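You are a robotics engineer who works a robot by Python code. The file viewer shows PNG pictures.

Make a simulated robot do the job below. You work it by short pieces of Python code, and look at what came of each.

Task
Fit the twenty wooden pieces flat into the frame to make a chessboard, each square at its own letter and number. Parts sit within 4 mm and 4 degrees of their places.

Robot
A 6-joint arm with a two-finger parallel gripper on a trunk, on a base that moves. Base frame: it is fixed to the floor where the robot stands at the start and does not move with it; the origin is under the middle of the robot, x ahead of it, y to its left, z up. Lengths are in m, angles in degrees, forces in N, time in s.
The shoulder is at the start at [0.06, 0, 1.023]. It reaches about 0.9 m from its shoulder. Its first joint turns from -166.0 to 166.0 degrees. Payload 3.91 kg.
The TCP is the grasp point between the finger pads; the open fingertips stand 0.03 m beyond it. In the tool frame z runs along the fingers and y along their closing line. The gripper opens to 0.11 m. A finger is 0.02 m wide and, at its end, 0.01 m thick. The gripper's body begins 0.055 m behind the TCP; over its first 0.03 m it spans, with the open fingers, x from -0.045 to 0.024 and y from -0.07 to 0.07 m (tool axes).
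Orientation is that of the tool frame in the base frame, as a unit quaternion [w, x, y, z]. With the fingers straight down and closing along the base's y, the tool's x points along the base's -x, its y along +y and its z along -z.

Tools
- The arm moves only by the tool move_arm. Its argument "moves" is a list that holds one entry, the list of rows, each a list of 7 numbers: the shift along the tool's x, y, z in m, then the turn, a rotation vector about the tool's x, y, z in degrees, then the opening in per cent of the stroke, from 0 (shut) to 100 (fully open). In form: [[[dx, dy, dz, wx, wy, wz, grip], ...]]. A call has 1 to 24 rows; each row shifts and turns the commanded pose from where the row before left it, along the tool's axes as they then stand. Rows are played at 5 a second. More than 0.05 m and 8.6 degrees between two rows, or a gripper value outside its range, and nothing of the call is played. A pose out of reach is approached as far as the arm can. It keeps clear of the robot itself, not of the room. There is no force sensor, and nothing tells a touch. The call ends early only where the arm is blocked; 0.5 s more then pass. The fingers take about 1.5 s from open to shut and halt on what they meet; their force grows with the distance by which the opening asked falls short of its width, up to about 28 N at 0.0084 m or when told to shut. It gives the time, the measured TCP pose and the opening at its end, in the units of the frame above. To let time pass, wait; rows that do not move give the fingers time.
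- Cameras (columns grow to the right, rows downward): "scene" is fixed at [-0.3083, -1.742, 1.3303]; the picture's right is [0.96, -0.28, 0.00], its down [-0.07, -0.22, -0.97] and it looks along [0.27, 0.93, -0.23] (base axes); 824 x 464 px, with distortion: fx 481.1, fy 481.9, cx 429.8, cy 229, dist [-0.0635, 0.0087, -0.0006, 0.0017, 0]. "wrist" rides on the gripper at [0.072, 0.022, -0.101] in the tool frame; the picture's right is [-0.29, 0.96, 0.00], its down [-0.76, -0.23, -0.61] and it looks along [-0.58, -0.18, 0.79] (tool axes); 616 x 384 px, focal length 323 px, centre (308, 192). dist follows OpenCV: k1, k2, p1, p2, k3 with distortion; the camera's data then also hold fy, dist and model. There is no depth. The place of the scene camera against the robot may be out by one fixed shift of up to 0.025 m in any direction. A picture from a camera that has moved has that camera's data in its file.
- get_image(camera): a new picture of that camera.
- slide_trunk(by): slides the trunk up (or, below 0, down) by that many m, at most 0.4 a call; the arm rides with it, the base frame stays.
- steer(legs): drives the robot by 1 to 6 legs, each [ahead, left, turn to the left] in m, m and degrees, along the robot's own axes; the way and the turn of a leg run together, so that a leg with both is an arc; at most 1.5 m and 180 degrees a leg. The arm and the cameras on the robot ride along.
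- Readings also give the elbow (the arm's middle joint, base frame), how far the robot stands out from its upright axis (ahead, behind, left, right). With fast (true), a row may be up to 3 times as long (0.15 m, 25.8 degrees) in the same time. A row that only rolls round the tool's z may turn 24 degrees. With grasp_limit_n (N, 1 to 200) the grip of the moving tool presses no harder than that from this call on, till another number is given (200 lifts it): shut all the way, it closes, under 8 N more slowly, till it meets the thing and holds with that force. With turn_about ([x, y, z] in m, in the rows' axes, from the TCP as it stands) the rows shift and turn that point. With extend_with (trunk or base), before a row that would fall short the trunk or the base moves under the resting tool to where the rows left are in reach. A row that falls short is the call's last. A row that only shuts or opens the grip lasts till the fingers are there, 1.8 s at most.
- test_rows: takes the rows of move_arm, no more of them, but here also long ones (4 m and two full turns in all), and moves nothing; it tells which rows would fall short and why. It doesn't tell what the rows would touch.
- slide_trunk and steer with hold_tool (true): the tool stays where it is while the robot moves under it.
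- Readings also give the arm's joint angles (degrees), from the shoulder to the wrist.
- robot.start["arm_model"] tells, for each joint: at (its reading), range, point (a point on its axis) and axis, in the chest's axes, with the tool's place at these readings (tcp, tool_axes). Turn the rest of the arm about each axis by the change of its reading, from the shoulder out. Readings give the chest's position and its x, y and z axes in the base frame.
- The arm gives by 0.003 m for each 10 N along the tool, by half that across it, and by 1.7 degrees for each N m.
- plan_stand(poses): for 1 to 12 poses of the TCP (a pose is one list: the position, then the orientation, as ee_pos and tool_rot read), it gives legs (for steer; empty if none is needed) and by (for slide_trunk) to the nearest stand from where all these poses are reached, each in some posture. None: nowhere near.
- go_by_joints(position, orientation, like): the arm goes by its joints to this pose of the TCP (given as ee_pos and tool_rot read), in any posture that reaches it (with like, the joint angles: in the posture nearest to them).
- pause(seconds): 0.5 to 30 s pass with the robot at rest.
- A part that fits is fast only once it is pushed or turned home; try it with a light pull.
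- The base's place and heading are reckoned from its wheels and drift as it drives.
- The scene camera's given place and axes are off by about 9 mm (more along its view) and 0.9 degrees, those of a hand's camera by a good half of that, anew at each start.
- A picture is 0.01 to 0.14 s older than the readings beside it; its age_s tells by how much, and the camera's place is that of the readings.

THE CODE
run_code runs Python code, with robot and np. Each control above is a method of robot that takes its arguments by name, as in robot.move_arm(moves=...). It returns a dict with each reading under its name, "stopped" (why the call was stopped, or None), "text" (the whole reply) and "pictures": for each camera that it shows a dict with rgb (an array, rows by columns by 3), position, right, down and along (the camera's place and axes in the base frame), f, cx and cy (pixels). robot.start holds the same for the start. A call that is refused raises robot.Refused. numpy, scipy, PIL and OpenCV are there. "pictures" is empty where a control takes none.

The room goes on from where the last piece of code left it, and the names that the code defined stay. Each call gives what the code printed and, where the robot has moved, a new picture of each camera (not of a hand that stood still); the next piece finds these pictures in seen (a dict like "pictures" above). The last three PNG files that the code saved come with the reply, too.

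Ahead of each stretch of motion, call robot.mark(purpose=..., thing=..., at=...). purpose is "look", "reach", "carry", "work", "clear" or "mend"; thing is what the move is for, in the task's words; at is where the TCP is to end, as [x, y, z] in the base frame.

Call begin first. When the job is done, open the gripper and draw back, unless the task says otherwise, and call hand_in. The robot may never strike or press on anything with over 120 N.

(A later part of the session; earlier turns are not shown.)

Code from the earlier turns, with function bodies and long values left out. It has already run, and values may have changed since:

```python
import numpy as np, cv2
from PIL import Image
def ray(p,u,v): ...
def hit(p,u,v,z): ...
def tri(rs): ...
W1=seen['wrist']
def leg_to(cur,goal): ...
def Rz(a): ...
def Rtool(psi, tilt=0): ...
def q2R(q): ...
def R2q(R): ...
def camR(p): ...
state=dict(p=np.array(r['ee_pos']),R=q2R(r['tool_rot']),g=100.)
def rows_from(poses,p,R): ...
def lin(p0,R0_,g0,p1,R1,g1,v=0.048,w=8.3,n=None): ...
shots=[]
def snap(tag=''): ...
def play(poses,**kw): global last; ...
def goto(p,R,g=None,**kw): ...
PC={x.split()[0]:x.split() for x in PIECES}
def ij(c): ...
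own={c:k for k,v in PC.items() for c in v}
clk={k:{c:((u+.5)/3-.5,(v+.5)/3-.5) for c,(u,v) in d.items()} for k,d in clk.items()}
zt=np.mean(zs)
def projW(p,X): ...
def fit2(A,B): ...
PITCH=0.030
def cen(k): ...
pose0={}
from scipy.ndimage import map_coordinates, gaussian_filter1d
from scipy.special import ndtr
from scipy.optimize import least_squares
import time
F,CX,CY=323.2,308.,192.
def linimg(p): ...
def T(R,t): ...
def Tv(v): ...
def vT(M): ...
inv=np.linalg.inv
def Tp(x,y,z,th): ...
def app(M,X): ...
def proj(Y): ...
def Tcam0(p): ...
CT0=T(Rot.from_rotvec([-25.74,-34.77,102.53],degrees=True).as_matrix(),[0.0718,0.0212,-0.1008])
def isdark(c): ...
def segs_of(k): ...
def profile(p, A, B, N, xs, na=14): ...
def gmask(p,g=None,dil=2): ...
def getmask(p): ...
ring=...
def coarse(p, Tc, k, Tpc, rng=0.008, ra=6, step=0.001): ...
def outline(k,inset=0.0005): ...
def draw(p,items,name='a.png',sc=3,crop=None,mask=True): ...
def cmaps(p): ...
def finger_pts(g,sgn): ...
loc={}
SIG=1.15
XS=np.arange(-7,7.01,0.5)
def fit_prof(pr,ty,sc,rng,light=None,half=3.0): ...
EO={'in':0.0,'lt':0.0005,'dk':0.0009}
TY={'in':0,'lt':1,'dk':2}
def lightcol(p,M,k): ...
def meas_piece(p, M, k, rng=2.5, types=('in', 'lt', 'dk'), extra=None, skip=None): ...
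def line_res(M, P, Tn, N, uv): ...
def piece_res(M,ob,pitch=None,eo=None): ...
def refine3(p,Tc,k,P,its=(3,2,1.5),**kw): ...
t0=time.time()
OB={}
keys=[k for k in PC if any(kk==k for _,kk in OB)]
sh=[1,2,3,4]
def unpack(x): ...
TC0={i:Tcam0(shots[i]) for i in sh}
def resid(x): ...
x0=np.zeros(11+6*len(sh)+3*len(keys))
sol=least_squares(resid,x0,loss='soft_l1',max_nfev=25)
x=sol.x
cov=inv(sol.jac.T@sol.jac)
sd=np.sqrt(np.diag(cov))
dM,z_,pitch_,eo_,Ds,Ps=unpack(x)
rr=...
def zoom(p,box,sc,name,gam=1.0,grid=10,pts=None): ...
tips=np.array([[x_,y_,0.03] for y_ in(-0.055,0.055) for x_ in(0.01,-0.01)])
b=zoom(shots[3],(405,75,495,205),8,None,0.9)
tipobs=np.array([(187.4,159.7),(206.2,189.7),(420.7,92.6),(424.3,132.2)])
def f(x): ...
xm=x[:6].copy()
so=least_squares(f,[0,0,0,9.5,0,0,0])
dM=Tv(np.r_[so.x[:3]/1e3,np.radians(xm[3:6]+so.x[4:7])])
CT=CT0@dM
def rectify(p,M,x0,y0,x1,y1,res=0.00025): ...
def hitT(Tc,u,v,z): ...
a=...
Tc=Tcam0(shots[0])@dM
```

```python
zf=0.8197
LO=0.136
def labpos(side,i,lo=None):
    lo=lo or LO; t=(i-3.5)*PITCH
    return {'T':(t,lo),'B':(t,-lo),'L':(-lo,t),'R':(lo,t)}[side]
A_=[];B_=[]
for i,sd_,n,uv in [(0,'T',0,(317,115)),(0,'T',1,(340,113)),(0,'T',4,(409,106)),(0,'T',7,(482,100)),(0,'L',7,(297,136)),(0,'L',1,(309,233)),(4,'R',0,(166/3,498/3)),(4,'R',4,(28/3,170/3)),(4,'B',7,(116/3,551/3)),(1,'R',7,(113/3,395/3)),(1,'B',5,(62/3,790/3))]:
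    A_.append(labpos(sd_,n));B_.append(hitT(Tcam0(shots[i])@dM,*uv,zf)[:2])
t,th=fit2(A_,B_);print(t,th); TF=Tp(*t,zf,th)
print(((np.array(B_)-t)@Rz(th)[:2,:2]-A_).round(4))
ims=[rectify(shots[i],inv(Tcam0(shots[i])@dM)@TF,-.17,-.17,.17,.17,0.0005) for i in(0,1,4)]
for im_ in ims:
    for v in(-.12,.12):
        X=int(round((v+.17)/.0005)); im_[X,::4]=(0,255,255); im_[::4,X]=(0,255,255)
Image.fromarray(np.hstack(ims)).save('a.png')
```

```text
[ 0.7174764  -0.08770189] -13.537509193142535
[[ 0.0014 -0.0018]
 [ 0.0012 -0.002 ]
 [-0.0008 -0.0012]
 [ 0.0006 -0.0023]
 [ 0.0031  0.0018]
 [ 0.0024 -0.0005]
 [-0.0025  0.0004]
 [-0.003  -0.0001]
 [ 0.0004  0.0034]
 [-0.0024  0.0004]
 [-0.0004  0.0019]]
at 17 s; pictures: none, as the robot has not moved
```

View /workdir/runs/start0/a.png

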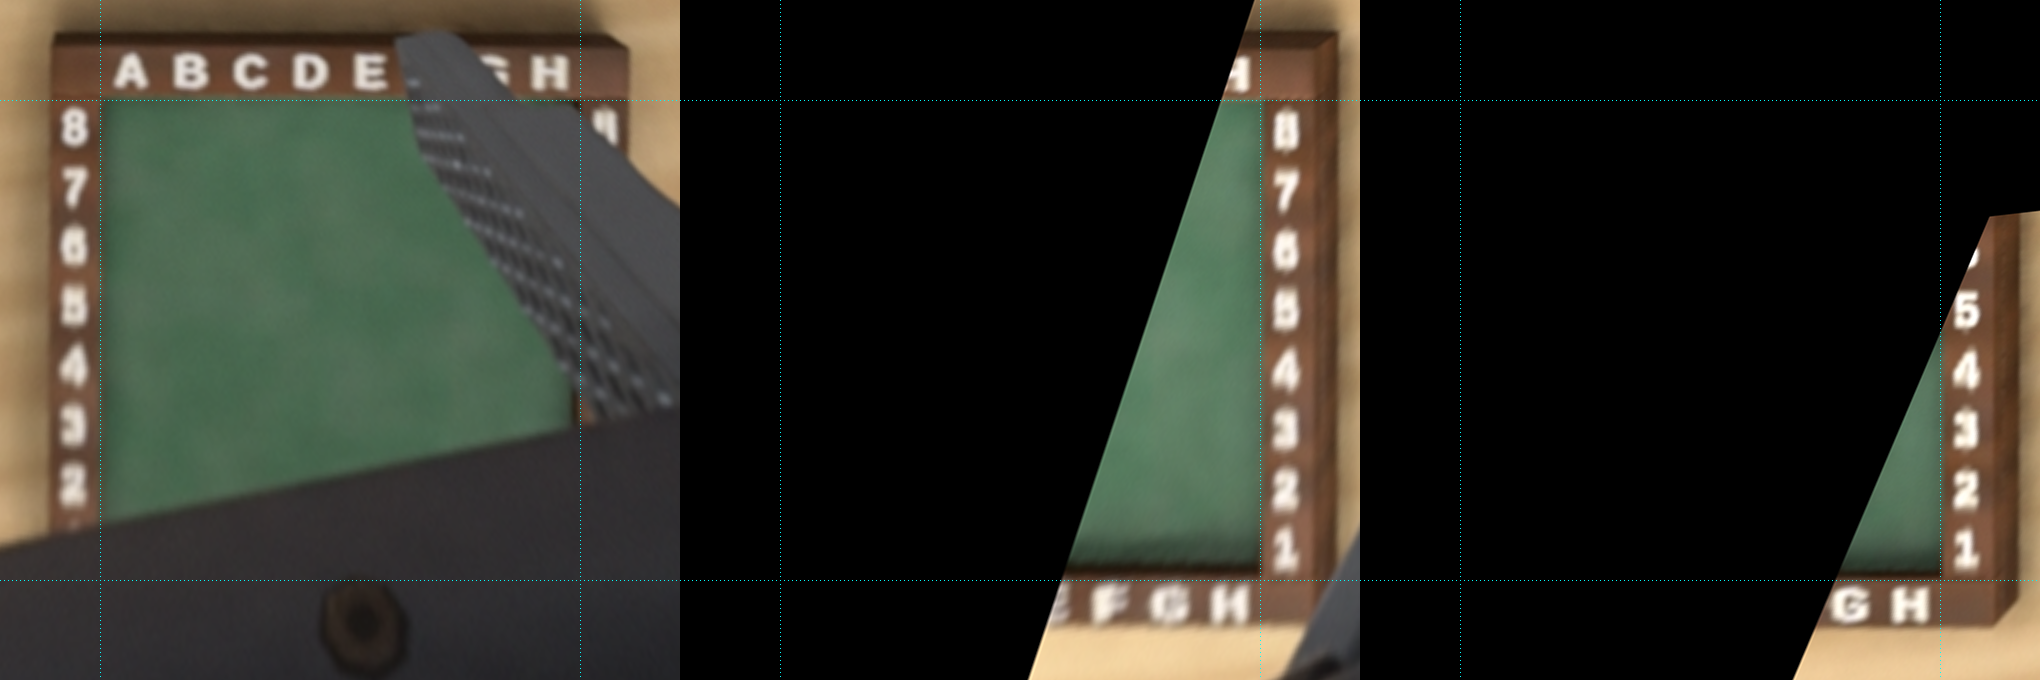

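```python
# joint fit again with the finger-tied mount
def fit_scene(sh,OB,P0,z0):
    keys=[k for k in PC if any(kk==k for _,kk in OB)]; TC={i:Tcam0(shots[i]) for i in sh}; n=len(sh)
    def un(x):
        return {i:TC[i]@Tv(np.r_[x[1+6*a:4+6*a]/1e3,np.radians(x[4+6*a:7+6*a])])@dM for a,i in enumerate(sh)},{k:Tp(P0[k][0]+x[1+6*n+3*a]/1e3,P0[k][1]+x[2+6*n+3*a]/1e3,z0+x[0]/1e3,P0[k][2]+x[3+6*n+3*a]) for a,k in enumerate(keys)}
    def rs(x):
        C,P=un(x);C={i:inv(C[i]) for i in C}
        return np.concatenate([piece_res(C[i]@P[k],ob)/ob[:,8] for (i,k),ob in OB.items()]+[(x[1:1+6*n].reshape(-1,6)/[.7,.7,.7,.1,.1,.1]).ravel(),x[1+6*n:]/30])
    so=least_squares(rs,np.zeros(1+6*n+3*len(keys)),loss='soft_l1',max_nfev=15); return un(so.x)
EO={'in':0.00009,'lt':0.00048,'dk':0.00083}
CAM,TRAY=fit_scene([1,2,3,4],OB,pose0,0.82)
ZT=TRAY['A1'][2,3];print('z top',ZT)
def yaw(M): return np.degrees(np.arctan2(M[1,0],M[0,0]))
TRAY['F5']=Tp(*fit2([(np.array(ij(c))-cen('F5'))*PITCH for c in('F5','F6')],[hitT(CAM[3],*clk[3][c],ZT)[:2] for c in('F5','F6')])[0],ZT,-86.3)
for k,P in TRAY.items(): print(k,P[:2,3].round(4),round(yaw(P),1))
hs=np.arange(0.008,0.024,0.0002); res=[]
for (i,k) in OB:
    p=shots[i];M=inv(CAM[i])@TRAY[k];L=linimg(p);m=getmask(p);cam=inv(M)[:3,3]
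    for c,n,ty in segs_of(k):
        if ty=='in': continue
        o=c*PITCH+n*0.0145;t=np.array([-n[1],n[0]])
        if (cam[:2]-o)@n<0.12: continue
        G=np.array([[np.r_[o+t*a,-h] for a in np.linspace(-.008,.008,9)] for h in hs]);uv=proj(app(M,G))
        if uv.min()<2 or uv[...,0].max()>613 or m[uv[...,1].astype(int),uv[...,0].astype(int)].any(): continue
        v=map_coordinates(L[...,0]-L[...,2],[uv[...,1],uv[...,0]],order=1).mean(1);g=-gaussian_filter1d(v,3,order=1,mode='nearest')
        j=g[10:].argmax()+10
        if v[-1]<0 and v[10]>0.1: res.append(hs[j])
print('thickness',np.round(res,4),np.median(res))
ims=[rectify(shots[i],inv(CAM[i])@Tp(0,0,ZT,0),0.9,-0.5,1.6,0.15,0.0006) for i in(1,2,3,4)]
ms=[rectify({'rgb':255*(1-getmask(shots[i]))},inv(CAM[i])@Tp(0,0,ZT,0),0.9,-0.5,1.6,0.15,0.0006)>250 for i in(1,2,3,4)]
X,Y=np.meshgrid(np.arange(.9,1.6,.0006),np.arange(.15,-.5,-.0006))
D=np.array([np.where(m_,np.hypot(X-CAM[i][0,3],Y-CAM[i][1,3]),9) for i,m_ in zip((1,2,3,4),ms)]);b=D.argmin(0)
mos=np.take_along_axis(np.array(ims),b[None,...,None],0)[0]*(D.min(0)<8)[...,None]
Image.fromarray(mos.astype(np.uint8)).save('a.png')
```

```text
z top 0.8203831624788134
A1 [ 1.0821 -0.0193] 108.9
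E6 [ 1.1986 -0.0272] 149.0
A5 [ 1.3097 -0.0501] 12.1
H2 [ 1.3865 -0.0708] 1.2
B2 [ 1.4638 -0.0726] 50.6
C1 [1.4826 0.0157] 173.1
A3 [ 1.3216 -0.1263] -60.5
B7 [ 1.3015 -0.2146] -83.5
E3 [ 1.4309 -0.1839] -143.2
F8 [ 1.1819 -0.1871] -34.3
H5 [ 1.1677 -0.2731] 79.4
D7 [ 1.0414 -0.345 ] -69.3
F4 [ 1.1369 -0.3539] 8.2
A7 [ 1.2375 -0.3505] -29.8
F1 [ 1.336 -0.38 ] 91.8
G1 [ 1.406  -0.3003] 94.0
H4 [ 1.489  -0.2889] -167.3
D2 [ 1.0266 -0.0956] 106.2
B4 [ 1.0435 -0.1935] 145.0
F5 [ 1.4275 -0.3694] -86.3
thickness [0.014  0.0144 0.0148 0.0142 0.0144 0.0144 0.0142 0.0142 0.0144 0.0142] 0.014300000000000018
at 17 s; pictures: a.png
```

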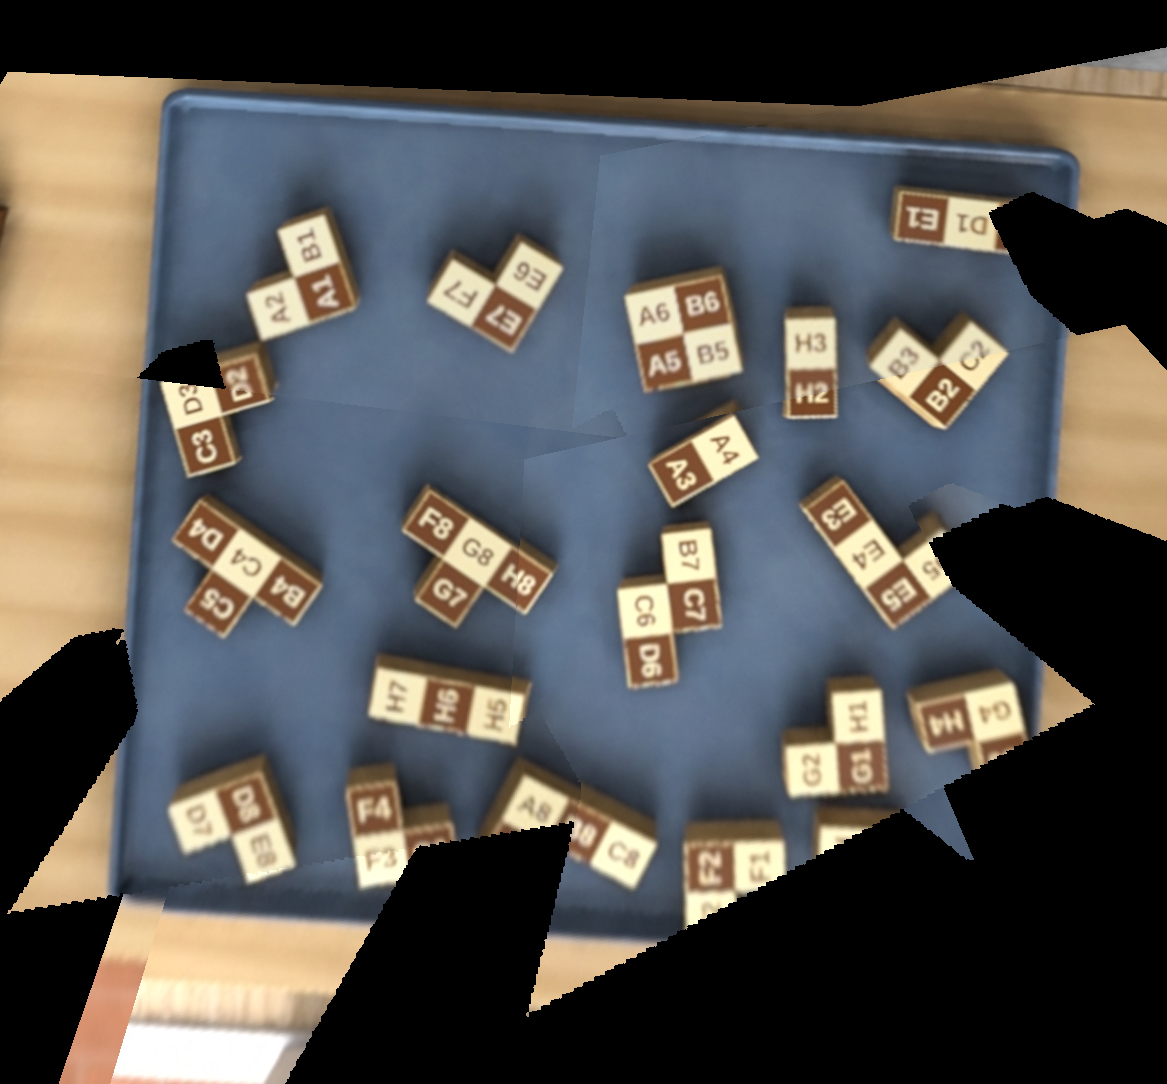

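```python
CAM[0]=Tcam0(shots[0])@dM
for i,pts in {0:[(199,69),(440,0),(280,247)],2:[(455,0),(615,56)],4:[(0,285),(60,283)],3:[(0,234),(75,247)],1:[(0,328),(38,328)]}.items():
    print(i,[hitT(CAM[i],*uv,0.803)[:2].round(3).tolist() for uv in pts])
print('tray',[hitT(CAM[i],u/3,v/3,0.814)[:2].round(3).tolist() for i,u,v in[(1,352,28),(2,1460,180),(4,672,770),(3,1285,645),(3,760,755)]])
# profiles across the frame's walls
def fprof(p,M,A,B,n,ds):
    G=np.array([[np.r_[np.array(A)+(np.array(B)-np.array(A))*a+np.array(n)*d,0] for a in np.linspace(0,1,30)] for d in ds]);uv=proj(app(M,G))
    return np.stack([map_coordinates(p['rgb'][...,c].astype(float),[uv[...,1],uv[...,0]],order=1).mean(1) for c in range(3)])
ds=np.arange(-10,8)*0.001
print(ds*1000)
for i,A,B,n in[(4,(0.075,-.12),(0.115,-.12),(0,-1)),(1,(0.05,-.12),(0.115,-.12),(0,-1)),(4,(0.12,-.1),(0.12,-.02),(1,0)),(0,(-.1,.12),(0,.12),(0,1)),(0,(-.12,-.05),(-.12,.1),(-1,0)),(0,(.12,-.035),(.12,-.015),(1,0))]:
    M=inv(CAM[i])@TF; print(i,n,'cam',inv(M)[:3,3].round(3)); print(fprof(shots[i],M,A,B,n,ds)[:2].round().astype(int))
ds=np.arange(20,48)*0.001;print(ds*1000)
print(fprof(shots[4],inv(CAM[4])@TF,(0.12,-.1),(0.12,-.02),(1,0),ds)[:2].round().astype(int))
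```

```text
0 [[0.527, 0.165], [0.816, 0.143], [0.503, -0.161]]
2 [[1.499, 0.101], [1.675, 0.087]]
4 [[0.58, -0.431], [0.678, -0.439]]
3 [[0.96, -0.475], [1.057, -0.481]]
1 [[0.553, -0.43], [0.626, -0.433]]
tray [[0.999, 0.096], [1.547, 0.061], [0.963, -0.401], [1.529, -0.306], [1.312, -0.424]]
[-10.  -9.  -8.  -7.  -6.  -5.  -4.  -3.  -2.  -1.   0.   1.   2.   3.   4.   5.   6.   7.]
4 (0, -1) cam [0.39  0.124 0.316]
[[ 53  51  48  47  46  45  43  39  39  46  61  80  96 108 118 133 148 162]
 [ 66  63  60  57  55  51  44  36  30  31  41  54  67  78  88 104 122 139]]
1 (0, -1) cam [0.39  0.321 0.326]
[[ 57  54  50  46  43  41  42  48  57  69  83  97 110 123 135 147 157 165]
 [ 65  60  53  46  39  33  31  34  40  49  61  73  85  98 111 123 134 143]]
4 (1, 0) cam [0.39  0.124 0.316]
[[ 85  83  82  81  81  85  92  98 104 108 111 118 136 158 175 183 187 189]
 [113 111 108 106 103  99  93  85  78  76  77  85 106 131 150 160 164 167]]
0 (0, 1) cam [-0.102  0.307  0.395]
[[ 76  76  75  75  74  73  73  72  73  75  80  88  97 103 107 115 128 143]
 [105 104 104 104 103 102 101 100  98  96  94  92  89  84  81  86 100 117]]
0 (-1, 0) cam [-0.102  0.307  0.395]
[[ 73  72  71  69  68  66  66  67  70  77  86  94 100 103 104 106 113 127]
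 [ 99  97  96  94  92  89  87  84  81  79  77  77  75  75  74  77  86 103]]
0 (1, 0) cam [-0.102  0.307  0.395]
[[67 66 66 64 62 58 55 56 62 69 75 77 77 74 70 67 63 60]
 [87 84 81 77 72 64 57 54 57 64 69 72 71 69 67 65 62 60]]
[20. 21. 22. 23. 24. 25. 26. 27. 28. 29. 30. 31. 32. 33. 34. 35. 36. 37. 38. 39. 40. 41. 42. 43. 44. 45. 46. 47.]
[[117 113 104  97  94  93  93  92  90  87  85  82  80  81  91 111 128 138 143 148 153 159 164 169 173 177 182 186]
 [ 80  76  69  62  60  60  61  60  58  56  54  53  52  54  66  86 104 113 118 122 127 132 137 141 145 149 153 157]]
at 17 s; pictures: none, as the robot has not moved
```

```python
SH=np.array([0.9982+0.06*np.cos(np.radians(-92)),0.458+0.06*np.sin(np.radians(-92))])
def test_to(P,R):
    return robot.test_rows(moves=[rows_from([(np.array(P),R,100)],state['p'],state['R'])])['text']
for z in(0.845,0.89):
  for d in(0.68,0.69,0.695,0.70):
    P=[*(SH+d*np.array([np.cos(np.radians(-100)),np.sin(np.radians(-100))])),z]
    print(z,d,test_to(P,Rtool(-90))[:200])
for psi in(0,60,90,-200,-250):
    print(psi,robot.test_rows(moves=[[[0,0,0,0,0,-(psi+80),100]]])['text'][:300])
```

```text
0.845 0.68 every row is in reach
0.845 0.69 every row is in reach
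0.845 0.695 every row is in reach
0.845 0.7 would fall short: row 1 (row 1: joint 3 at its end (1 is at the shoulder); short by 0.005 m and 0.0 degrees; no clear posture reaches the last pose from here; it does with the base 0.1 m ahead and 0.0
0.89 0.68 every row is in reach
0.89 0.69 every row is in reach
0.89 0.695 every row is in reach
0.89 0.7 would fall short: row 1 (row 1: joint 3 at its end (1 is at the shoulder); short by 0.011 m and 0.0 degrees; no clear posture reaches the last pose from here; it does with the base 0.1 m ahead and 0.0
0 every row is in reach
60 every row is in reach
90 every row is in reach
-200 every row is in reach
-250 every row is in reach
at 17 s; pictures: scene, wrist
```

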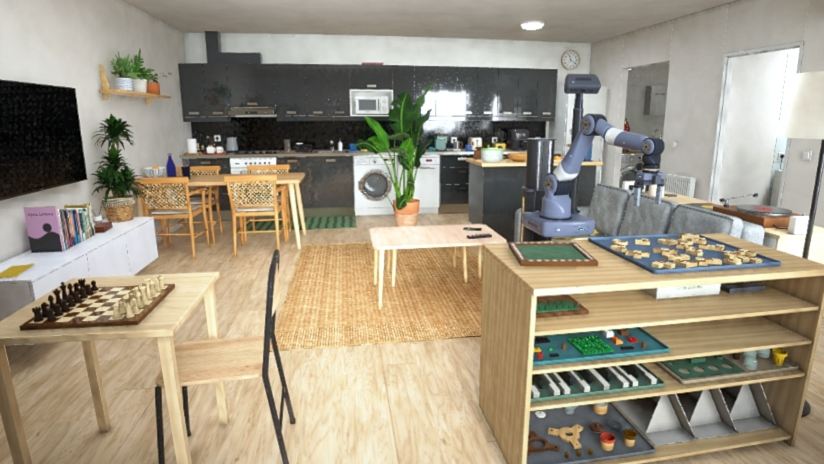

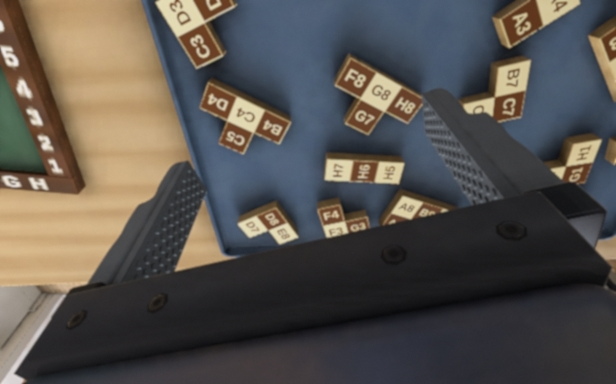

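```python
TH=0.0143; DEPTH=0.0065
def wrap(a): return (a+180)%360-180
def home(k): return (cen(k)-3.5)*PITCH
def grasps(k):
    cs=[ij(c) for c in PC[k]];out=[]
    for ax in(0,1):
        lines=sorted({c[1-ax] for c in cs});runs={}
        for l in lines:
            a=[c[ax] for c in cs if c[1-ax]==l]; runs[l]=(min(a),max(a))
        opts=[([l],runs[l]) for l in lines]+[([l,l+1],runs[l]) for l in lines if runs.get(l+1)==runs[l]]
        for ls,(a0,a1) in opts:
            g=np.zeros(2);g[ax]=(a0+a1)/2;g[1-ax]=np.mean(ls);bl=set()
            for l in ls:
                for a in(a0-1,a1+1):
                    c=[0,0];c[ax]=a;c[1-ax]=l
                    if 0<=a<8: bl.add(own[chr(65+c[0])+str(c[1]+1)])
            out.append(dict(k=k,ax=ax,g=(g-cen(k))*PITCH,w=(a1-a0+1)*PITCH-0.001,bl=bl,name='xy'[ax]+':'+'+'.join(c for c in PC[k] if ij(c)[1-ax] in ls)))
    return out
def sqdist(P,k,Q):
    # distance of world points Q to piece k lying at pose P
    q=(Q-P[:2,3])@P[:2,:2]; d=[np.linalg.norm(np.maximum(np.abs(q-(np.array(ij(c))-cen(k))*PITCH)-0.0145,0),axis=1).min() for c in PC[k]]
    return min(d)
TRAYC=np.array([[0.999,0.096],[1.547,0.061],[1.519,-0.437],[0.963,-0.401]])
def rimdist(Q):
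    d=[]
    for a,b in zip(TRAYC,np.roll(TRAYC,-1,0)):
        t=(b-a)/np.linalg.norm(b-a); d.append(((Q-a)@np.array([t[1],-t[0]])).min())
    return min(d)-0.008
def fing_foot(G,extra=0.005):
    pts=[]
    for sg in(-1,1):
        for a in np.linspace(0,0.010+extra,5):
            for b in np.linspace(-.01,.01,5):
                v=np.zeros(2);v[G['ax']]=sg*(G['w']/2+a);v[1-G['ax']]=b;pts.append(G['g']+v)
    return np.array(pts)
def tool_in_piece(G,flip,depth=DEPTH,tilt=0):
    psi=(90 if G['ax']==0 else 0)+180*flip
    return T(Rtool(psi,tilt),[*G['g'],0.03-depth])
def viscov(G,flip):
    M=inv(CT)@inv(tool_in_piece(G,flip)); m=gmask(None,G['w']);ob=[]
    for c,n,ty in segs_of(G['k']):
        t=np.array([-n[1],n[0]]);o=c*PITCH+n*0.0145
        for t0,t1 in[(-0.012,0),(0,0.012)]:
            uv=proj(app(M,[np.r_[o+t*a+n*b,0] for a in np.linspace(t0,t1,4) for b in(-.0012,.0012)])).round().astype(int)
            if uv.min()<1 or uv[:,0].max()>614 or uv[:,1].max()>382 or m[uv[:,1],uv[:,0]].any(): continue
            ob.append([*c,*n,TY[ty],(t0+t1)/2,*uv.mean(0),0.15])
    ob=np.array(ob).reshape(-1,9)
    if len(ob)<3: return 0,9
    J=np.array([(piece_res(M@Tv(np.eye(6)[a]*1e-5),ob)-piece_res(M,ob))/1e-5/0.15 for a in range(6)]).T
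    C=inv(J.T@J+np.diag(1/np.array([.002,.002,.002,.01,.01,.01])**2));e=[]
    for c in PC[G['k']]:
        X=np.r_[(np.array(ij(c))-cen(G['k']))*PITCH*1.4,-TH];A=np.c_[np.eye(3),-np.cross(np.eye(3),X).T*-1][:2];e.append(np.sqrt(np.trace(A@C@A.T)))
    return len(ob),max(e)*1e3
SF1=np.array([0.985,-0.715]);SF2=np.array([0.66,-0.695])
GR={}
for k in PC:
    GR[k]=grasps(k);print('==',k,PC[k],'turn',round(wrap(yaw(TF)-yaw(TRAY[k]))))
    for G in GR[k]:
        Q=app(TRAY[k],np.c_[fing_foot(G),np.zeros(50)])[:,:2]
        G['near']={o:sqdist(TRAY[o],o,Q) for o in PC if o!=k and np.linalg.norm(TRAY[o][:2,3]-TRAY[k][:2,3])<0.16};G['rim']=rimdist(Q)
        a=app(TRAY[k],np.r_[G['g'],0])[:2];b=app(TF,np.r_[G['g']+home(k),0])[:2]
        G['d']={n:(np.linalg.norm(a-s_),np.linalg.norm(b-s_)) for n,s_ in dict(B=SH,F1=SF1,F2=SF2).items()}
        G['vis']=[viscov(G,f) for f in(0,1)]
        print('  %-14s off %2.0f'%(G['name'],np.linalg.norm(G['g'])*1e3),'B %.3f %.3f F1 %.3f %.3f F2 %.3f %.3f'%(*G['d']['B'],*G['d']['F1'],*G['d']['F2']),'vis %d %.2f %d %.2f'%(*G['vis'][0],*G['vis'][1]),'bl',sorted(G['bl']),{o:round(float(d)*1e3) for o,d in G['near'].items() if d<0.004},'RIM%.0f'%(G['rim']*1e3) if G['rim']<0.004 else '')
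```

```text
0.884 0.611 F2 1.087 0.509 vis 15 0.28 15 0.28 bl ['A1', 'F1'] {} RIM-6
  y:C1           off 30 B 0.645 0.674 F1 0.898 0.632 F2 1.108 0.516 vis 5 0.74 9 0.21 bl ['B2'] {} 
  y:D1           off  0 B 0.619 0.665 F1 0.884 0.611 F2 1.087 0.509 vis 11 0.17 11 0.17 bl ['D2'] {} 
  y:E1           off 30 B 0.593 0.658 F1 0.871 0.591 F2 1.067 0.504 vis 9 0.21 5 0.74 bl ['F1'] {} 
  y:C1+D1        off 15 B 0.632 0.669 F1 0.891 0.622 F2 1.097 0.512 vis 6 0.27 10 0.20 bl ['B2', 'D2'] {} 
  y:D1+E1        off 15 B 0.606 0.661 F1 0.877 0.601 F2 1.077 0.506 vis 10 0.20 6 0.27 bl ['D2', 'F1'] {} 
== A3 ['A3', 'A4'] turn 47
  x:A3           off 15 B 0.617 0.639 F1 0.665 0.717 F2 0.858 0.591 vis 5 0.71 8 0.25 bl ['B2'] {} 
  x:A4           off 15 B 0.618 0.612 F1 0.691 0.738 F2 0.887 0.619 vis 8 0.25 5 0.71 bl ['B4'] {} 
  x:A3+A4        off  0 B 0.617 0.625 F1 0.678 0.728 F2 0.872 0.605 vis 5 0.41 5 0.40 bl ['B2', 'B4'] {} 
  y:A3+A4        off  0 B 0.617 0.625 F1 0.678 0.728 F2 0.872 0.605 vis 9 0.54 9 0.53 bl ['A1', 'A5'] {} 
== B7 ['B7', 'C7', 'C6', 'D6'] turn 70
  x:C6+D6        off 21 B 0.694 0.527 F1 0.571 0.736 F2 0.781 0.659 vis 13 0.46 20 0.14 bl ['A5', 'E6'] {} 
  x:B7+C7        off 21 B 0.676 0.511 F1 0.613 0.778 F2 0.822 0.694 vis 20 0.14 13 0.46 bl ['A7', 'D7'] {'A3': 2} 
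  y:B7           off 34 B 0.662 0.517 F1 0.625 0.787 F2 0.830 0.698 vis 5 0.79 13 0.14 bl ['A5', 'A7'] {} 
  y:C7+C6        off  0 B 0.685 0.519 F1 0.592 0.757 F2 0.801 0.677 vis 21 0.11 21 0.11 bl ['A7', 'B4'] {} 
  y:D6           off 34 B 0.708 0.522 F1 0.559 0.727 F2 0.774 0.657 vis 13 0.14 4 0.85 bl ['D7', 'E3'] {} 
== E3 ['E3', 'E4', 'E5', 'D5'] turn 130
  x:E3           off 38 B 0.689 0.600 F1 0.696 0.637 F2 0.916 0.563 vis 5 0.77 13 0.17 bl ['D2', 'F4'] {} 
  x:E4           off 11 B 0.719 0.570 F1 0.688 0.661 F2 0.917 0.593 vis 13 0.14 16 0.13 bl ['B4', 'F4'] {} 
  x:E5+D5        off 24 B 0.749 0.546 F1 0.696 0.694 F2 0.934 0.625 vis 17 0.12 13 0.46 bl ['B4', 'F5'] {} 
  x:E3+E4        off 24 B 0.704 0.585 F1 0.692 0.649 F2 0.916 0.578 vis 7 0.22 16 0.16 bl ['B4', 'D2', 'F4'] {} 
  y:D5           off 32 B 0.749 0.550 F1 0.711 0.703 F2 0.949 0.627 vis 7 0.46 16 0.10 bl ['B4', 'B7'] {} 
  y:E3+E4+E5     off 11 B 0.719 0.570 F1 0.688 0.661 F2 0.917 0.593 vis 21 0.11 21 0.20 bl ['E6', 'F1'] {} 
== F8 ['F8', 'G8', 'H8', 'G7'] turn 21
  x:G7           off 22 B 0.628 0.470 F1 0.542 0.705 F2 0.706 0.679 vis 6 0.39 18 0.09 bl ['E6', 'H5'] {} 
  x:F8+G8+H8     off  8 B 0.609 0.440 F1 0.571 0.732 F2 0.736 0.709 vis 21 0.13 21 0.18 bl ['D7'] {} 
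  y:F8           off 31 B 0.586 0.447 F1 0.579 0.746 F2 0.730 0.710 vis 4 0.85 14 0.13 bl ['E6'] {} 
  y:G8+G7        off  8 B 0.619 0.455 F1 0.556 0.719 F2 0.721 0.694 vis 19 0.13 21 0.11 bl ['F5'] {} 
  y:H8           off 31 B 0.633 0.436 F1 0.564 0.719 F2 0.742 0.709 vis 14 0.14 7 0.30 bl ['H5'] {} 
== H5 ['H5', 'H6', 'H7'] turn -93
  x:H5           off 30 B 0.706 0.525 F1 0.485 0.638 F2 0.680 0.619 vis 5 0.74 9 0.21 bl ['H4'] {} 
  x:H6           off  0 B 0.693 0.495 F1 0.478 0.665 F2 0.660 0.649 vis 11 0.16 11 0.16 bl ['F5'] {} 
  x:H7           off 30 B 0.681 0.465 F1 0.473 0.692 F2 0.641 0.679 vis 9 0.21 5 0.74 bl ['F8'] {} 
  x:H5+H6        off 15 B 0.699 0.510 F1 0.481 0.651 F2 0.670 0.634 vis 6 0.27 10 0.20 bl ['F5', 'H4'] {} 
  x:H6+H7        off 15 B 0.687 0.480 F1 0.475 0.678 F2 0.651 0.664 vis 10 0.20 6 0.27 bl ['F5', 'F8'] {} 
  y:H5+H6+H7     off  0 B 0.693 0.495 F1 0.478 0.665 F2 0.660 0.649 vis 15 0.28 15 0.28 bl ['F8', 'H4'] {} 
== D7 ['D7', 'D8', 'E8'] turn 56
  x:D7           off 22 B 0.741 0.493 F1 0.374 0.752 F2 0.503 0.686 vis 5 0.77 13 0.13 bl ['B7', 'E6'] {} 
  x:D8+E8        off 11 B 0.746 0.460 F1 0.375 0.769 F2 0.525 0.714 vis 15 0.15 15 0.29 bl ['A7', 'F8'] {} 
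  y:D7+D8        off 11 B 0.736 0.479 F1 0.381 0.764 F2 0.517 0.701 vis 13 0.45 15 0.15 bl ['B7'] {} 
  y:E8           off 22 B 0.761 0.455 F1 0.362 0.761 F2 0.520 0.712 vis 13 0.19 7 0.28 bl ['E6'] {} 
== F4 ['F4', 'F3', 'G3'] turn -22
  x:F3+G3        off 11 B 0.775 0.591 F1 0.386 0.610 F2 0.586 0.559 vis 13 0.46 15 0.15 bl ['E3', 'H2'] {'A7': 0} 
  x:F4           off 22 B 0.745 0.564 F1 0.404 0.644 F2 0.587 0.590 vis 13 0.19 7 0.28 bl ['E3', 'H4'] {} 
  y:F4+F3        off 11 B 0.760 0.578 F1 0.391 0.631 F2 0.580 0.575 vis 15 0.30 15 0.15 bl ['F1', 'F5'] {} 
  y:G3           off 22 B 0.776 0.588 F1 0.394 0.602 F2 0.600 0.559 vis 13 0.13 4 0.82 bl ['G1', 'H4'] {} 
== A7 ['A7', 'A8', 'B8', 'C8'] turn 16
  x:A7           off 32 B 0.786 0.532 F1 0.420 0.806 F2 0.642 0.705 vis 6 0.49 16 0.10 bl ['B7'] {} 
  x:A8+B8+C8     off 11 B 0.787 0.491 F1 0.452 0.811 F2 0.683 0.727 vis 21 0.11 21 0.21 bl ['D7'] {} 
  y:A7+A8        off 24 B 0.775 0.519 F1 0.435 0.817 F2 0.655 0.720 vis 13 0.46 17 0.12 bl ['A5'] {} 
  y:B8           off 11 B 0.787 0.491 F1 0.452 0.811 F2 0.683 0.727 vis 16 0.13 13 0.14 bl ['B7'] {} 
  y:C8           off 38 B 0.810 0.477 F1 0.456 0.794 F2 0.698 0.721 vis 13 0.17 5 0.77 bl ['B7'] {} 
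  y:B8+C8        off 24 B 0.798 0.484 F1 0.453 0.802 F2 0.690 0.724 vis 16 0.16 7 0.22 bl ['B7'] {} 
== F1 ['F1', 'F2', 'E2'] turn -105
  x:F1           off 22 B 0.848 0.652 F1 0.507 0.571 F2 0.768 0.501 vis 7 0.28 13 0.19 bl ['C1', 'G1'] {} 
  x:F2+E2        off 11 B 0.850 0.626 F1 0.474 0.604 F2 0.735 0.532 vis 15 0.15 13 0.45 bl ['D2', 'G1'] {} RIM-14
  y:E2           off 22 B 0.864 0.629 F1 0.464 0.614 F2 0.729 0.534 vis 5 0.77 13 0.13 bl ['C1', 'E3'] {} RIM3
  y:F1+F2        off 11 B 0.842 0.637 F1 0.496 0.583 F2 0.754 0.516 vis 15 0.15 15 0.29 bl ['F4'] {} 
== G1 ['G1', 'G2', 'H1'] turn -108
  x:G1+H1        off 11 B 0.810 0.646 F1 0.602 0.544 F2 0.855 0.499 vis 13 0.45 15 0.15 bl ['F1'] {} 
  x:G2           off 22 B 0.810 0.618 F1 0.569 0.577 F2 0.822 0.529 vis 13 0.19 7 0.28 bl ['F1', 'H2'] {} 
  y:G1+G2        off 11 B 0.817 0.633 F1 0.581 0.565 F2 0.835 0.514 vis 15 0.29 15 0.15 bl ['F4'] {} 
  y:H1           off 22 B 0.796 0.645 F1 0.612 0.535 F2 0.861 0.499 vis 13 0.13 5 0.77 bl ['H2'] {} 
== H4 ['H4', 'G4', 'G5'] turn 154
  x:H4+G4        off 11 B 0.834 0.557 F1 0.660 0.619 F2 0.921 0.589 vis 13 0.46 15 0.15 bl ['F4'] {} RIM-8
  x:G5           off 22 B 0.868 0.529 F1 0.660 0.653 F2 0.929 0.619 vis 13 0.19 7 0.28 bl ['F5', 'H5'] {} RIM-16
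  y:G4+G5        off 11 B 0.854 0.544 F1 0.667 0.640 F2 0.932 0.604 vis 15 0.30 15 0.15 bl ['F4', 'F5'] {} RIM-3
  y:H4           off 22 B 0.829 0.555 F1 0.647 0.612 F2 0.906 0.589 vis 13 0.13 4 0.82 bl ['H2', 'H5'] {} 
== F5 ['F5', 'F6', 'G6'] turn 73
  x:F5           off 22 B 0.863 0.534 F1 0.551 0.669 F2 0.818 0.620 vis 5 0.77 13 0.13 bl ['E3', 'H4'] {} 
  x:F6+G6        off 11 B 0.889 0.502 F1 0.567 0.686 F2 0.842 0.649 vis 15 0.15 15 0.29 bl ['E6', 'H5'] {} 
  y:F5+F6        off 11 B 0.869 0.520 F1 0.563 0.681 F2 0.832 0.635 vis 13 0.45 15 0.15 bl ['E6', 'F4'] {} 
  y:G6           off 22 B 0.903 0.499 F1 0.559 0.679 F2 0.837 0.649 vis 13 0.19 7 0.28 bl ['F8', 'H4'] {} 
== D2 ['D2', 'D3', 'C3'] turn -120
  x:D2           off 22 B 0.481 0.636 F1 0.637 0.633 F2 0.724 0.538 vis 7 0.28 13 0.19 bl ['B2', 'F1'] {} 
  x:D3+C3        off 11 B 0.502 0.612 F1 0.613 0.666 F2 0.692 0.571 vis 15 0.15 13 0.46 bl ['B2', 'E3'] {'B4': 2} RIM1
  y:C3           off 22 B 0.516 0.617 F1 0.599 0.676 F2 0.682 0.574 vis 4 0.82 13 0.13 bl ['B2', 'B4'] {} RIM-0
  y:D2+D3        off 11 B 0.484 0.622 F1 0.632 0.645 F2 0.713 0.553 vis 15 0.15 15 0.30 bl ['B4', 'C1'] {} RIM-11
== B4 ['B4', 'C4', 'D4', 'C5'] turn -159
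  x:B4+C4+D4     off  8 B 0.588 0.588 F1 0.531 0.698 F2 0.639 0.603 vis 21 0.18 21 0.13 bl ['A3', 'E3'] {} 
  x:C5           off 22 B 0.611 0.560 F1 0.505 0.721 F2 0.609 0.633 vis 18 0.09 6 0.39 bl ['A5', 'E3'] {} 
  y:B4           off 31 B 0.607 0.599 F1 0.518 0.718 F2 0.641 0.611 vis 7 0.30 14 0.14 bl ['A5', 'B2'] {} 
  y:C4+C5        off  8 B 0.599 0.574 F1 0.518 0.710 F2 0.624 0.618 vis 21 0.11 19 0.13 bl ['B7', 'D2'] {} 
  y:D4           off 31 B 0.569 0.579 F1 0.546 0.679 F2 0.638 0.598 vis 14 0.13 4 0.85 bl ['D2', 'E3'] {}
at 17 s; pictures: none, as the robot has not moved
```

```python
for k in list(PC)[:6]:
    print('==',k,PC[k],'turn',round(wrap(yaw(TF)-yaw(TRAY[k]))))
    for G in GR[k]:
        print('  %-14s off %2.0f'%(G['name'],np.linalg.norm(G['g'])*1e3),'B %.3f %.3f'%G['d']['B'],'vis %d %.2f %d %.2f'%(*G['vis'][0],*G['vis'][1]),'bl',sorted(G['bl']),{o:round(float(d)*1e3) for o,d in G['near'].items() if d<0.004},'RIM%.0f'%(G['rim']*1e3) if G['rim']<0.004 else '')
Image.fromarray(np.hstack([zoom(shots[1],(105,0,205,110),7,None,grid=0),zoom(shots[2],(400,40,500,150),7,None,grid=0)])).save('a.png')
```

```text
== A1 ['A1', 'B1', 'A2'] turn -122
  x:A1+B1        off 11 B 0.420 0.688 vis 13 0.45 15 0.15 bl ['C1'] {} 
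  x:A2           off 22 B 0.439 0.666 vis 13 0.19 7 0.28 bl ['B2'] {} 
  y:A1+A2        off 11 B 0.437 0.680 vis 15 0.29 15 0.15 bl ['A3'] {} 
  y:B1           off 22 B 0.405 0.683 vis 13 0.13 5 0.77 bl ['B2'] {} 
== E6 ['E6', 'E7', 'F7'] turn -163
  x:E6           off 22 B 0.469 0.513 vis 5 0.77 13 0.13 bl ['B7', 'F5'] {} 
  x:E7+F7        off 11 B 0.473 0.480 vis 15 0.15 15 0.29 bl ['D7', 'F8'] {} 
  y:E6+E7        off 11 B 0.477 0.498 vis 13 0.45 15 0.15 bl ['D7', 'E3'] {} 
  y:F7           off 22 B 0.460 0.476 vis 13 0.19 7 0.28 bl ['F5', 'F8'] {} 
== A5 ['A5', 'A6', 'B5', 'B6'] turn -26
  x:A5+B5        off 15 B 0.561 0.578 vis 17 0.30 19 0.12 bl ['B4'] {} 
  x:A6+B6        off 15 B 0.533 0.551 vis 19 0.12 17 0.30 bl ['B7'] {} 
  x:A5+A6+B5+B6  off  0 B 0.547 0.564 vis 17 0.15 17 0.15 bl ['B4', 'B7'] {} 
  y:A5+A6        off 15 B 0.541 0.571 vis 17 0.29 19 0.12 bl ['A3', 'A7'] {} 
  y:B5+B6        off 15 B 0.553 0.558 vis 19 0.12 17 0.29 bl ['B4', 'B7'] {} 
  y:A5+A6+B5+B6  off  0 B 0.547 0.564 vis 17 0.15 17 0.15 bl ['A3', 'A7', 'B4', 'B7'] {} 
== H2 ['H2', 'H3'] turn -15
  x:H2           off 15 B 0.622 0.615 vis 5 0.71 8 0.25 bl ['G1'] {} 
  x:H3           off 15 B 0.598 0.585 vis 8 0.25 5 0.71 bl ['F4'] {} 
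  x:H2+H3        off  0 B 0.610 0.600 vis 5 0.41 5 0.40 bl ['F4', 'G1'] {} 
  y:H2+H3        off  0 B 0.610 0.600 vis 9 0.54 9 0.53 bl ['G1', 'H4'] {} 
== B2 ['B2', 'B3', 'C2'] turn -64
  x:B2+C2        off 11 B 0.673 0.650 vis 13 0.45 15 0.15 bl ['A1', 'D2'] {} 
  x:B3           off 22 B 0.645 0.627 vis 13 0.19 7 0.28 bl ['A3', 'D2'] {} 
  y:B2+B3        off 11 B 0.660 0.641 vis 15 0.29 15 0.15 bl ['A1', 'B4'] {} 
  y:C2           off 22 B 0.672 0.645 vis 13 0.13 5 0.77 bl ['C1', 'D2'] {} 
== C1 ['C1', 'D1', 'E1'] turn 173
  x:C1+D1+E1     off  0 B 0.619 0.665 vis 15 0.28 15 0.28 bl ['A1', 'F1'] {} RIM-6
  y:C1           off 30 B 0.645 0.674 vis 5 0.74 9 0.21 bl ['B2'] {} 
  y:D1           off  0 B 0.619 0.665 vis 11 0.17 11 0.17 bl ['D2'] {} 
  y:E1           off 30 B 0.593 0.658 vis 9 0.21 5 0.74 bl ['F1'] {} 
  y:C1+D1        off 15 B 0.632 0.669 vis 6 0.27 10 0.20 bl ['B2', 'D2'] {} 
  y:D1+E1        off 15 B 0.606 0.661 vis 10 0.20 6 0.27 bl ['D2', 'F1'] {}
at 17 s; pictures: a.png
```

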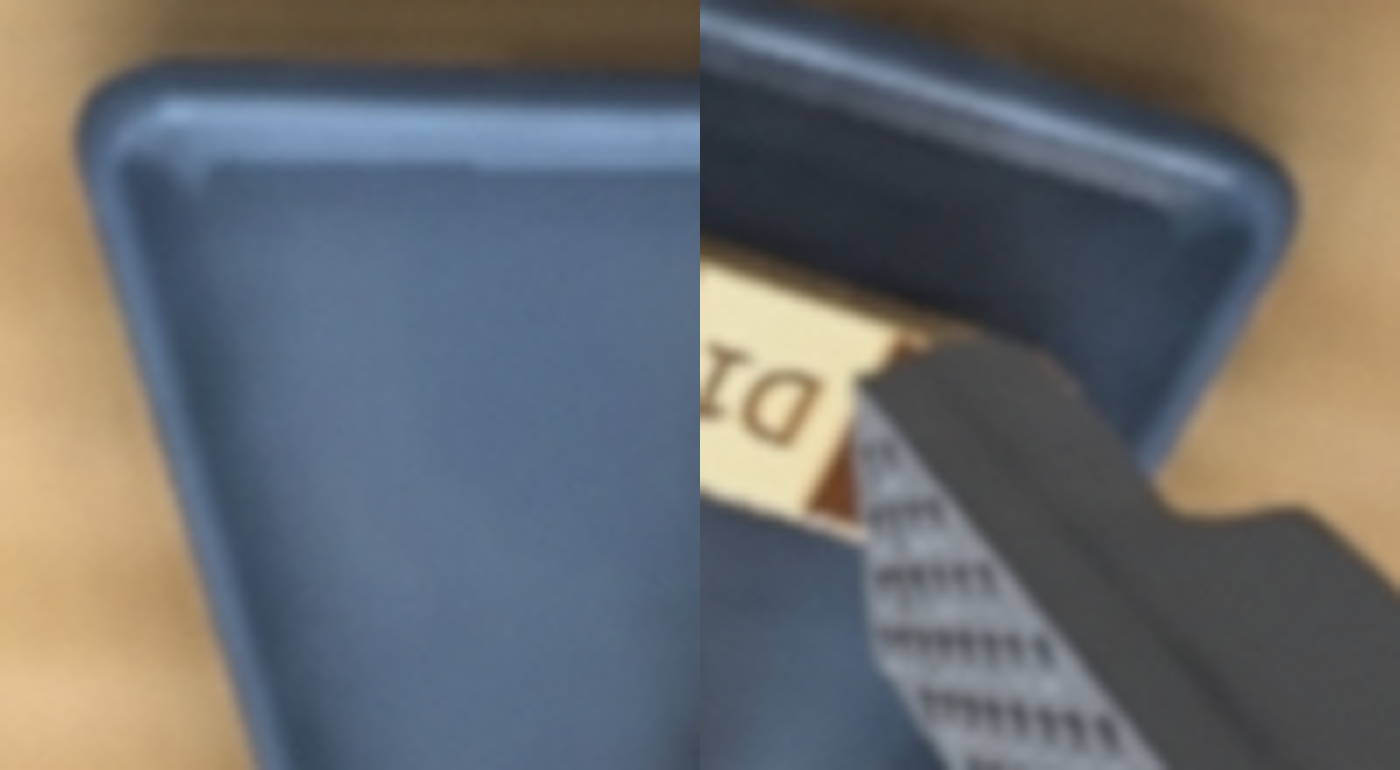

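```python
from scipy.optimize import linprog
KS=list(PC);IX={k:i for i,k in enumerate(KS)}
ADJ=[set(),set()]
for c,k in own.items():
    i,j=ij(c)
    for ax,(a,b) in enumerate([(i+1,j),(i,j+1)]):
        if (i,j)[ax]==0: ADJ[ax].add(('lo',k))
        if max(a,b)>7: ADJ[ax].add((k,'hi'))
        else:
            o=own[chr(65+a)+str(b+1)]
            if o!=k: ADJ[ax].add((k,o))
def slack(order,fixed={},lim=2.2,gmin=0.2,rimgap=1.0):
    pos={k:i for i,k in enumerate(order)};pos['lo']=pos['hi']=-1;n=20;tot=0;D={};CL={}
    for ax in(0,1):
        # vars: d(20), c1(20), c2(20), c3(20), |d|(20)
        A=[];b=[]
        def row(t,rhs):
            v=np.zeros(100)
            for i_,c_ in t: v[i_]+=c_
            A.append(v);b.append(rhs)
        dv=lambda k,c:[] if k in('lo','hi') else[(IX[k],c)]
        gp=lambda p,q: rimgap if p=='lo' or q=='hi' else 1.0
        for p,q in ADJ[ax]:
            if all(z in fixed or z in('lo','hi') for z in(p,q)): continue
            row(dv(p,1)+dv(q,-1),gp(p,q)-gmin)
        for k in KS:
            if k in fixed: continue
            for p,q in ADJ[ax]:
                if q!=k or pos[p]>pos[k]: continue
                for p2,q2 in ADJ[ax]:
                    if p2!=k or pos[q2]>pos[k]: continue
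                    row([(20+IX[k],1),(40+IX[k],1),(60+IX[k],1)]+dv(p,1)+dv(q2,-1),gp(p,k)+gp(k,q2))
            row([(IX[k],1),(80+IX[k],-1)],0);row([(IX[k],-1),(80+IX[k],-1)],0)
        bd=[(fixed[k][ax],)*2 if k in fixed else(-lim,lim) for k in KS]+[(-5,2.0)]*20+[(0,.7)]*20+[(0,1.3)]*20+[(0,9)]*20
        so=linprog(np.r_[np.zeros(20),-8*np.ones(20),-3*np.ones(20),-np.ones(20),0.05*np.ones(20)],A_ub=np.array(A),b_ub=b,bounds=bd,method='highs')
        if so.x is None: return None,None,None
        tot+=so.fun+20*(16+2.1+1.3)
        for k in KS: D.setdefault(k,[0,0])[ax]=so.x[IX[k]]; CL.setdefault(k,[0,0])[ax]=so.x[20+IX[k]]+so.x[40+IX[k]]+so.x[60+IX[k]]
    return tot,D,CL
BACK=['F8','C1','D2','B2','A1','A3','B4','A5','B7','E6','H2'];MID=['A7','D7'];FRONT=['H5','F5','E3','H4','G1','F1','F4']
def best_grasp(k,order):
    st='B' if k in BACK else 'F2' if k in MID else 'F1'; i=order.index(k); before=set(order[:i]); best=(99,None)
    for G in GR[k]:
        if G['rim']<0.002 or any(d<0.003 and o not in before for o,d in G['near'].items()): continue
        c=1.5*bool(G['bl']&before)+np.linalg.norm(G['g'])*30+min(v[1] for v in G['vis'])*2
        if st!='F2': c+=max(0,max(G['d'][st])-0.675)*100
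        if c<best[0]: best=(c,G)
    return best
def score(order): return slack(order)[0]*0.6+sum(best_grasp(k,order)[0] for k in order)
def show(order):
    t,D,CL=slack(order);print(order,round(t,1),round(score(order),1))
    for i,k in enumerate(order):
        G=best_grasp(k,order)[1];print('  ',k,G['name'],'DROP' if G['bl']&set(order[:i]) else '',np.round(D[k],1),np.round(CL[k],1))
order=BACK+MID+FRONT;show(order)
rng=np.random.default_rng(0);cur_=order[:];cs=score(cur_);bs,bo=cs,cur_[:];t0=time.time();it=0
while time.time()-t0<40:
    o=cur_[:];a,b=[(0,11),(0,11),(11,13),(13,20),(13,20)][rng.integers(5)];i,j=rng.integers(a,b,2)
    if i==j: continue
    o.insert(j,o.pop(i));s_=score(o);it+=1
    if s_<cs+1.2*(1-(time.time()-t0)/40)*rng.exponential(): cur_,cs=o,s_
    if cs<bs: bs,bo=cs,cur_[:]
print(it);show(bo)
```

```text
['F8', 'C1', 'D2', 'B2', 'A1', 'A3', 'B4', 'A5', 'B7', 'E6', 'H2', 'A7', 'D7', 'H5', 'F5', 'E3', 'H4', 'G1', 'F1', 'F4'] 49.3 51.2
   F8 y:G8+G7  [-0. -0.] [4. 4.]
   C1 y:D1  [ 0.1 -0.8] [4. 4.]
   D2 x:D2  [-0.   0.7] [4. 4.]
   B2 y:B2+B3  [0.8 0.7] [4.  3.5]
   A1 y:A1+A2  [-0. -0.] [2.1 2.7]
   A3 x:A4  [-0. -0.] [2.8 4. ]
   B4 x:C5  [-0.  -0.1] [4. 4.]
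   A5 x:A6+B6  [-0. -0.] [2. 4.]
   B7 x:B7+C7  [-0. -0.] [4. 4.]
   E6 y:E6+E7  [-0. -0.] [2. 4.]
   H2 x:H2+H3  [0.8 0.1] [4. 4.]
   A7 x:A8+B8+C8  [-0. -0.] [2. 2.]
   D7 x:D8+E8 DROP [-0. -0.] [2. 2.]
   H5 x:H6  [0.8 0.8] [2. 4.]
   F5 x:F5  [-0.   0.8] [2.8 4. ]
   E3 y:E3+E4+E5 DROP [-0.8  0.8] [2.  2.1]
   H4 y:H4 DROP [0.8 0.8] [2.  2.7]
   G1 y:G1+G2  [ 0.8 -0.8] [4.  2.1]
   F1 y:F1+F2  [-0.  -0.8] [2.7 2.8]
   F4 y:F4+F3 DROP [-0. -0.] [3.6 3.6]
2942
['A1', 'C1', 'A3', 'B2', 'F8', 'D2', 'A5', 'H2', 'B4', 'E6', 'B7', 'A7', 'D7', 'H5', 'F5', 'G1', 'F1', 'F4', 'H4', 'E3'] 29.1 41.5
   A1 x:A2  [-0.4 -0.8] [4. 4.]
   C1 y:D1  [-1.2 -0.8] [4. 4.]
   A3 x:A3+A4  [-0.8 -0. ] [4. 4.]
   B2 y:B2+B3 DROP [-0.8 -1.6] [4. 4.]
   F8 y:G8+G7  [-0. -0.] [4. 4.]
   D2 x:D2 DROP [-1.6 -1.6] [4. 4.]
   A5 x:A5+A6+B5+B6  [-0.8 -0.1] [4. 4.]
   H2 x:H2+H3  [-0.   0.1] [4. 4.]
   B4 y:C4+C5 DROP [-1.6 -0.8] [4.  3.5]
   E6 y:E6+E7  [-0. -0.] [4. 4.]
   B7 x:B7+C7  [-0.  -0.1] [2.8 4. ]
   A7 x:A8+B8+C8  [-0. -0.] [2.  2.1]
   D7 x:D8+E8 DROP [-0. -0.] [2. 2.]
   H5 x:H6  [0.8 0.8] [2. 4.]
   F5 x:F5  [-0.7  0.8] [2.8 4. ]
   G1 y:G1+G2  [ 0.8 -0.8] [4.  2.1]
   F1 y:F1+F2  [-0.  -0.8] [4. 4.]
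   F4 x:F4  [-0.7 -0. ] [4.  3.6]
   H4 y:H4 DROP [-0. -0.] [2.7 2.7]
   E3 y:E3+E4+E5 DROP [-0. -0.] [2.9 2.7]
at 17 s; pictures: none, as the robot has not moved
```

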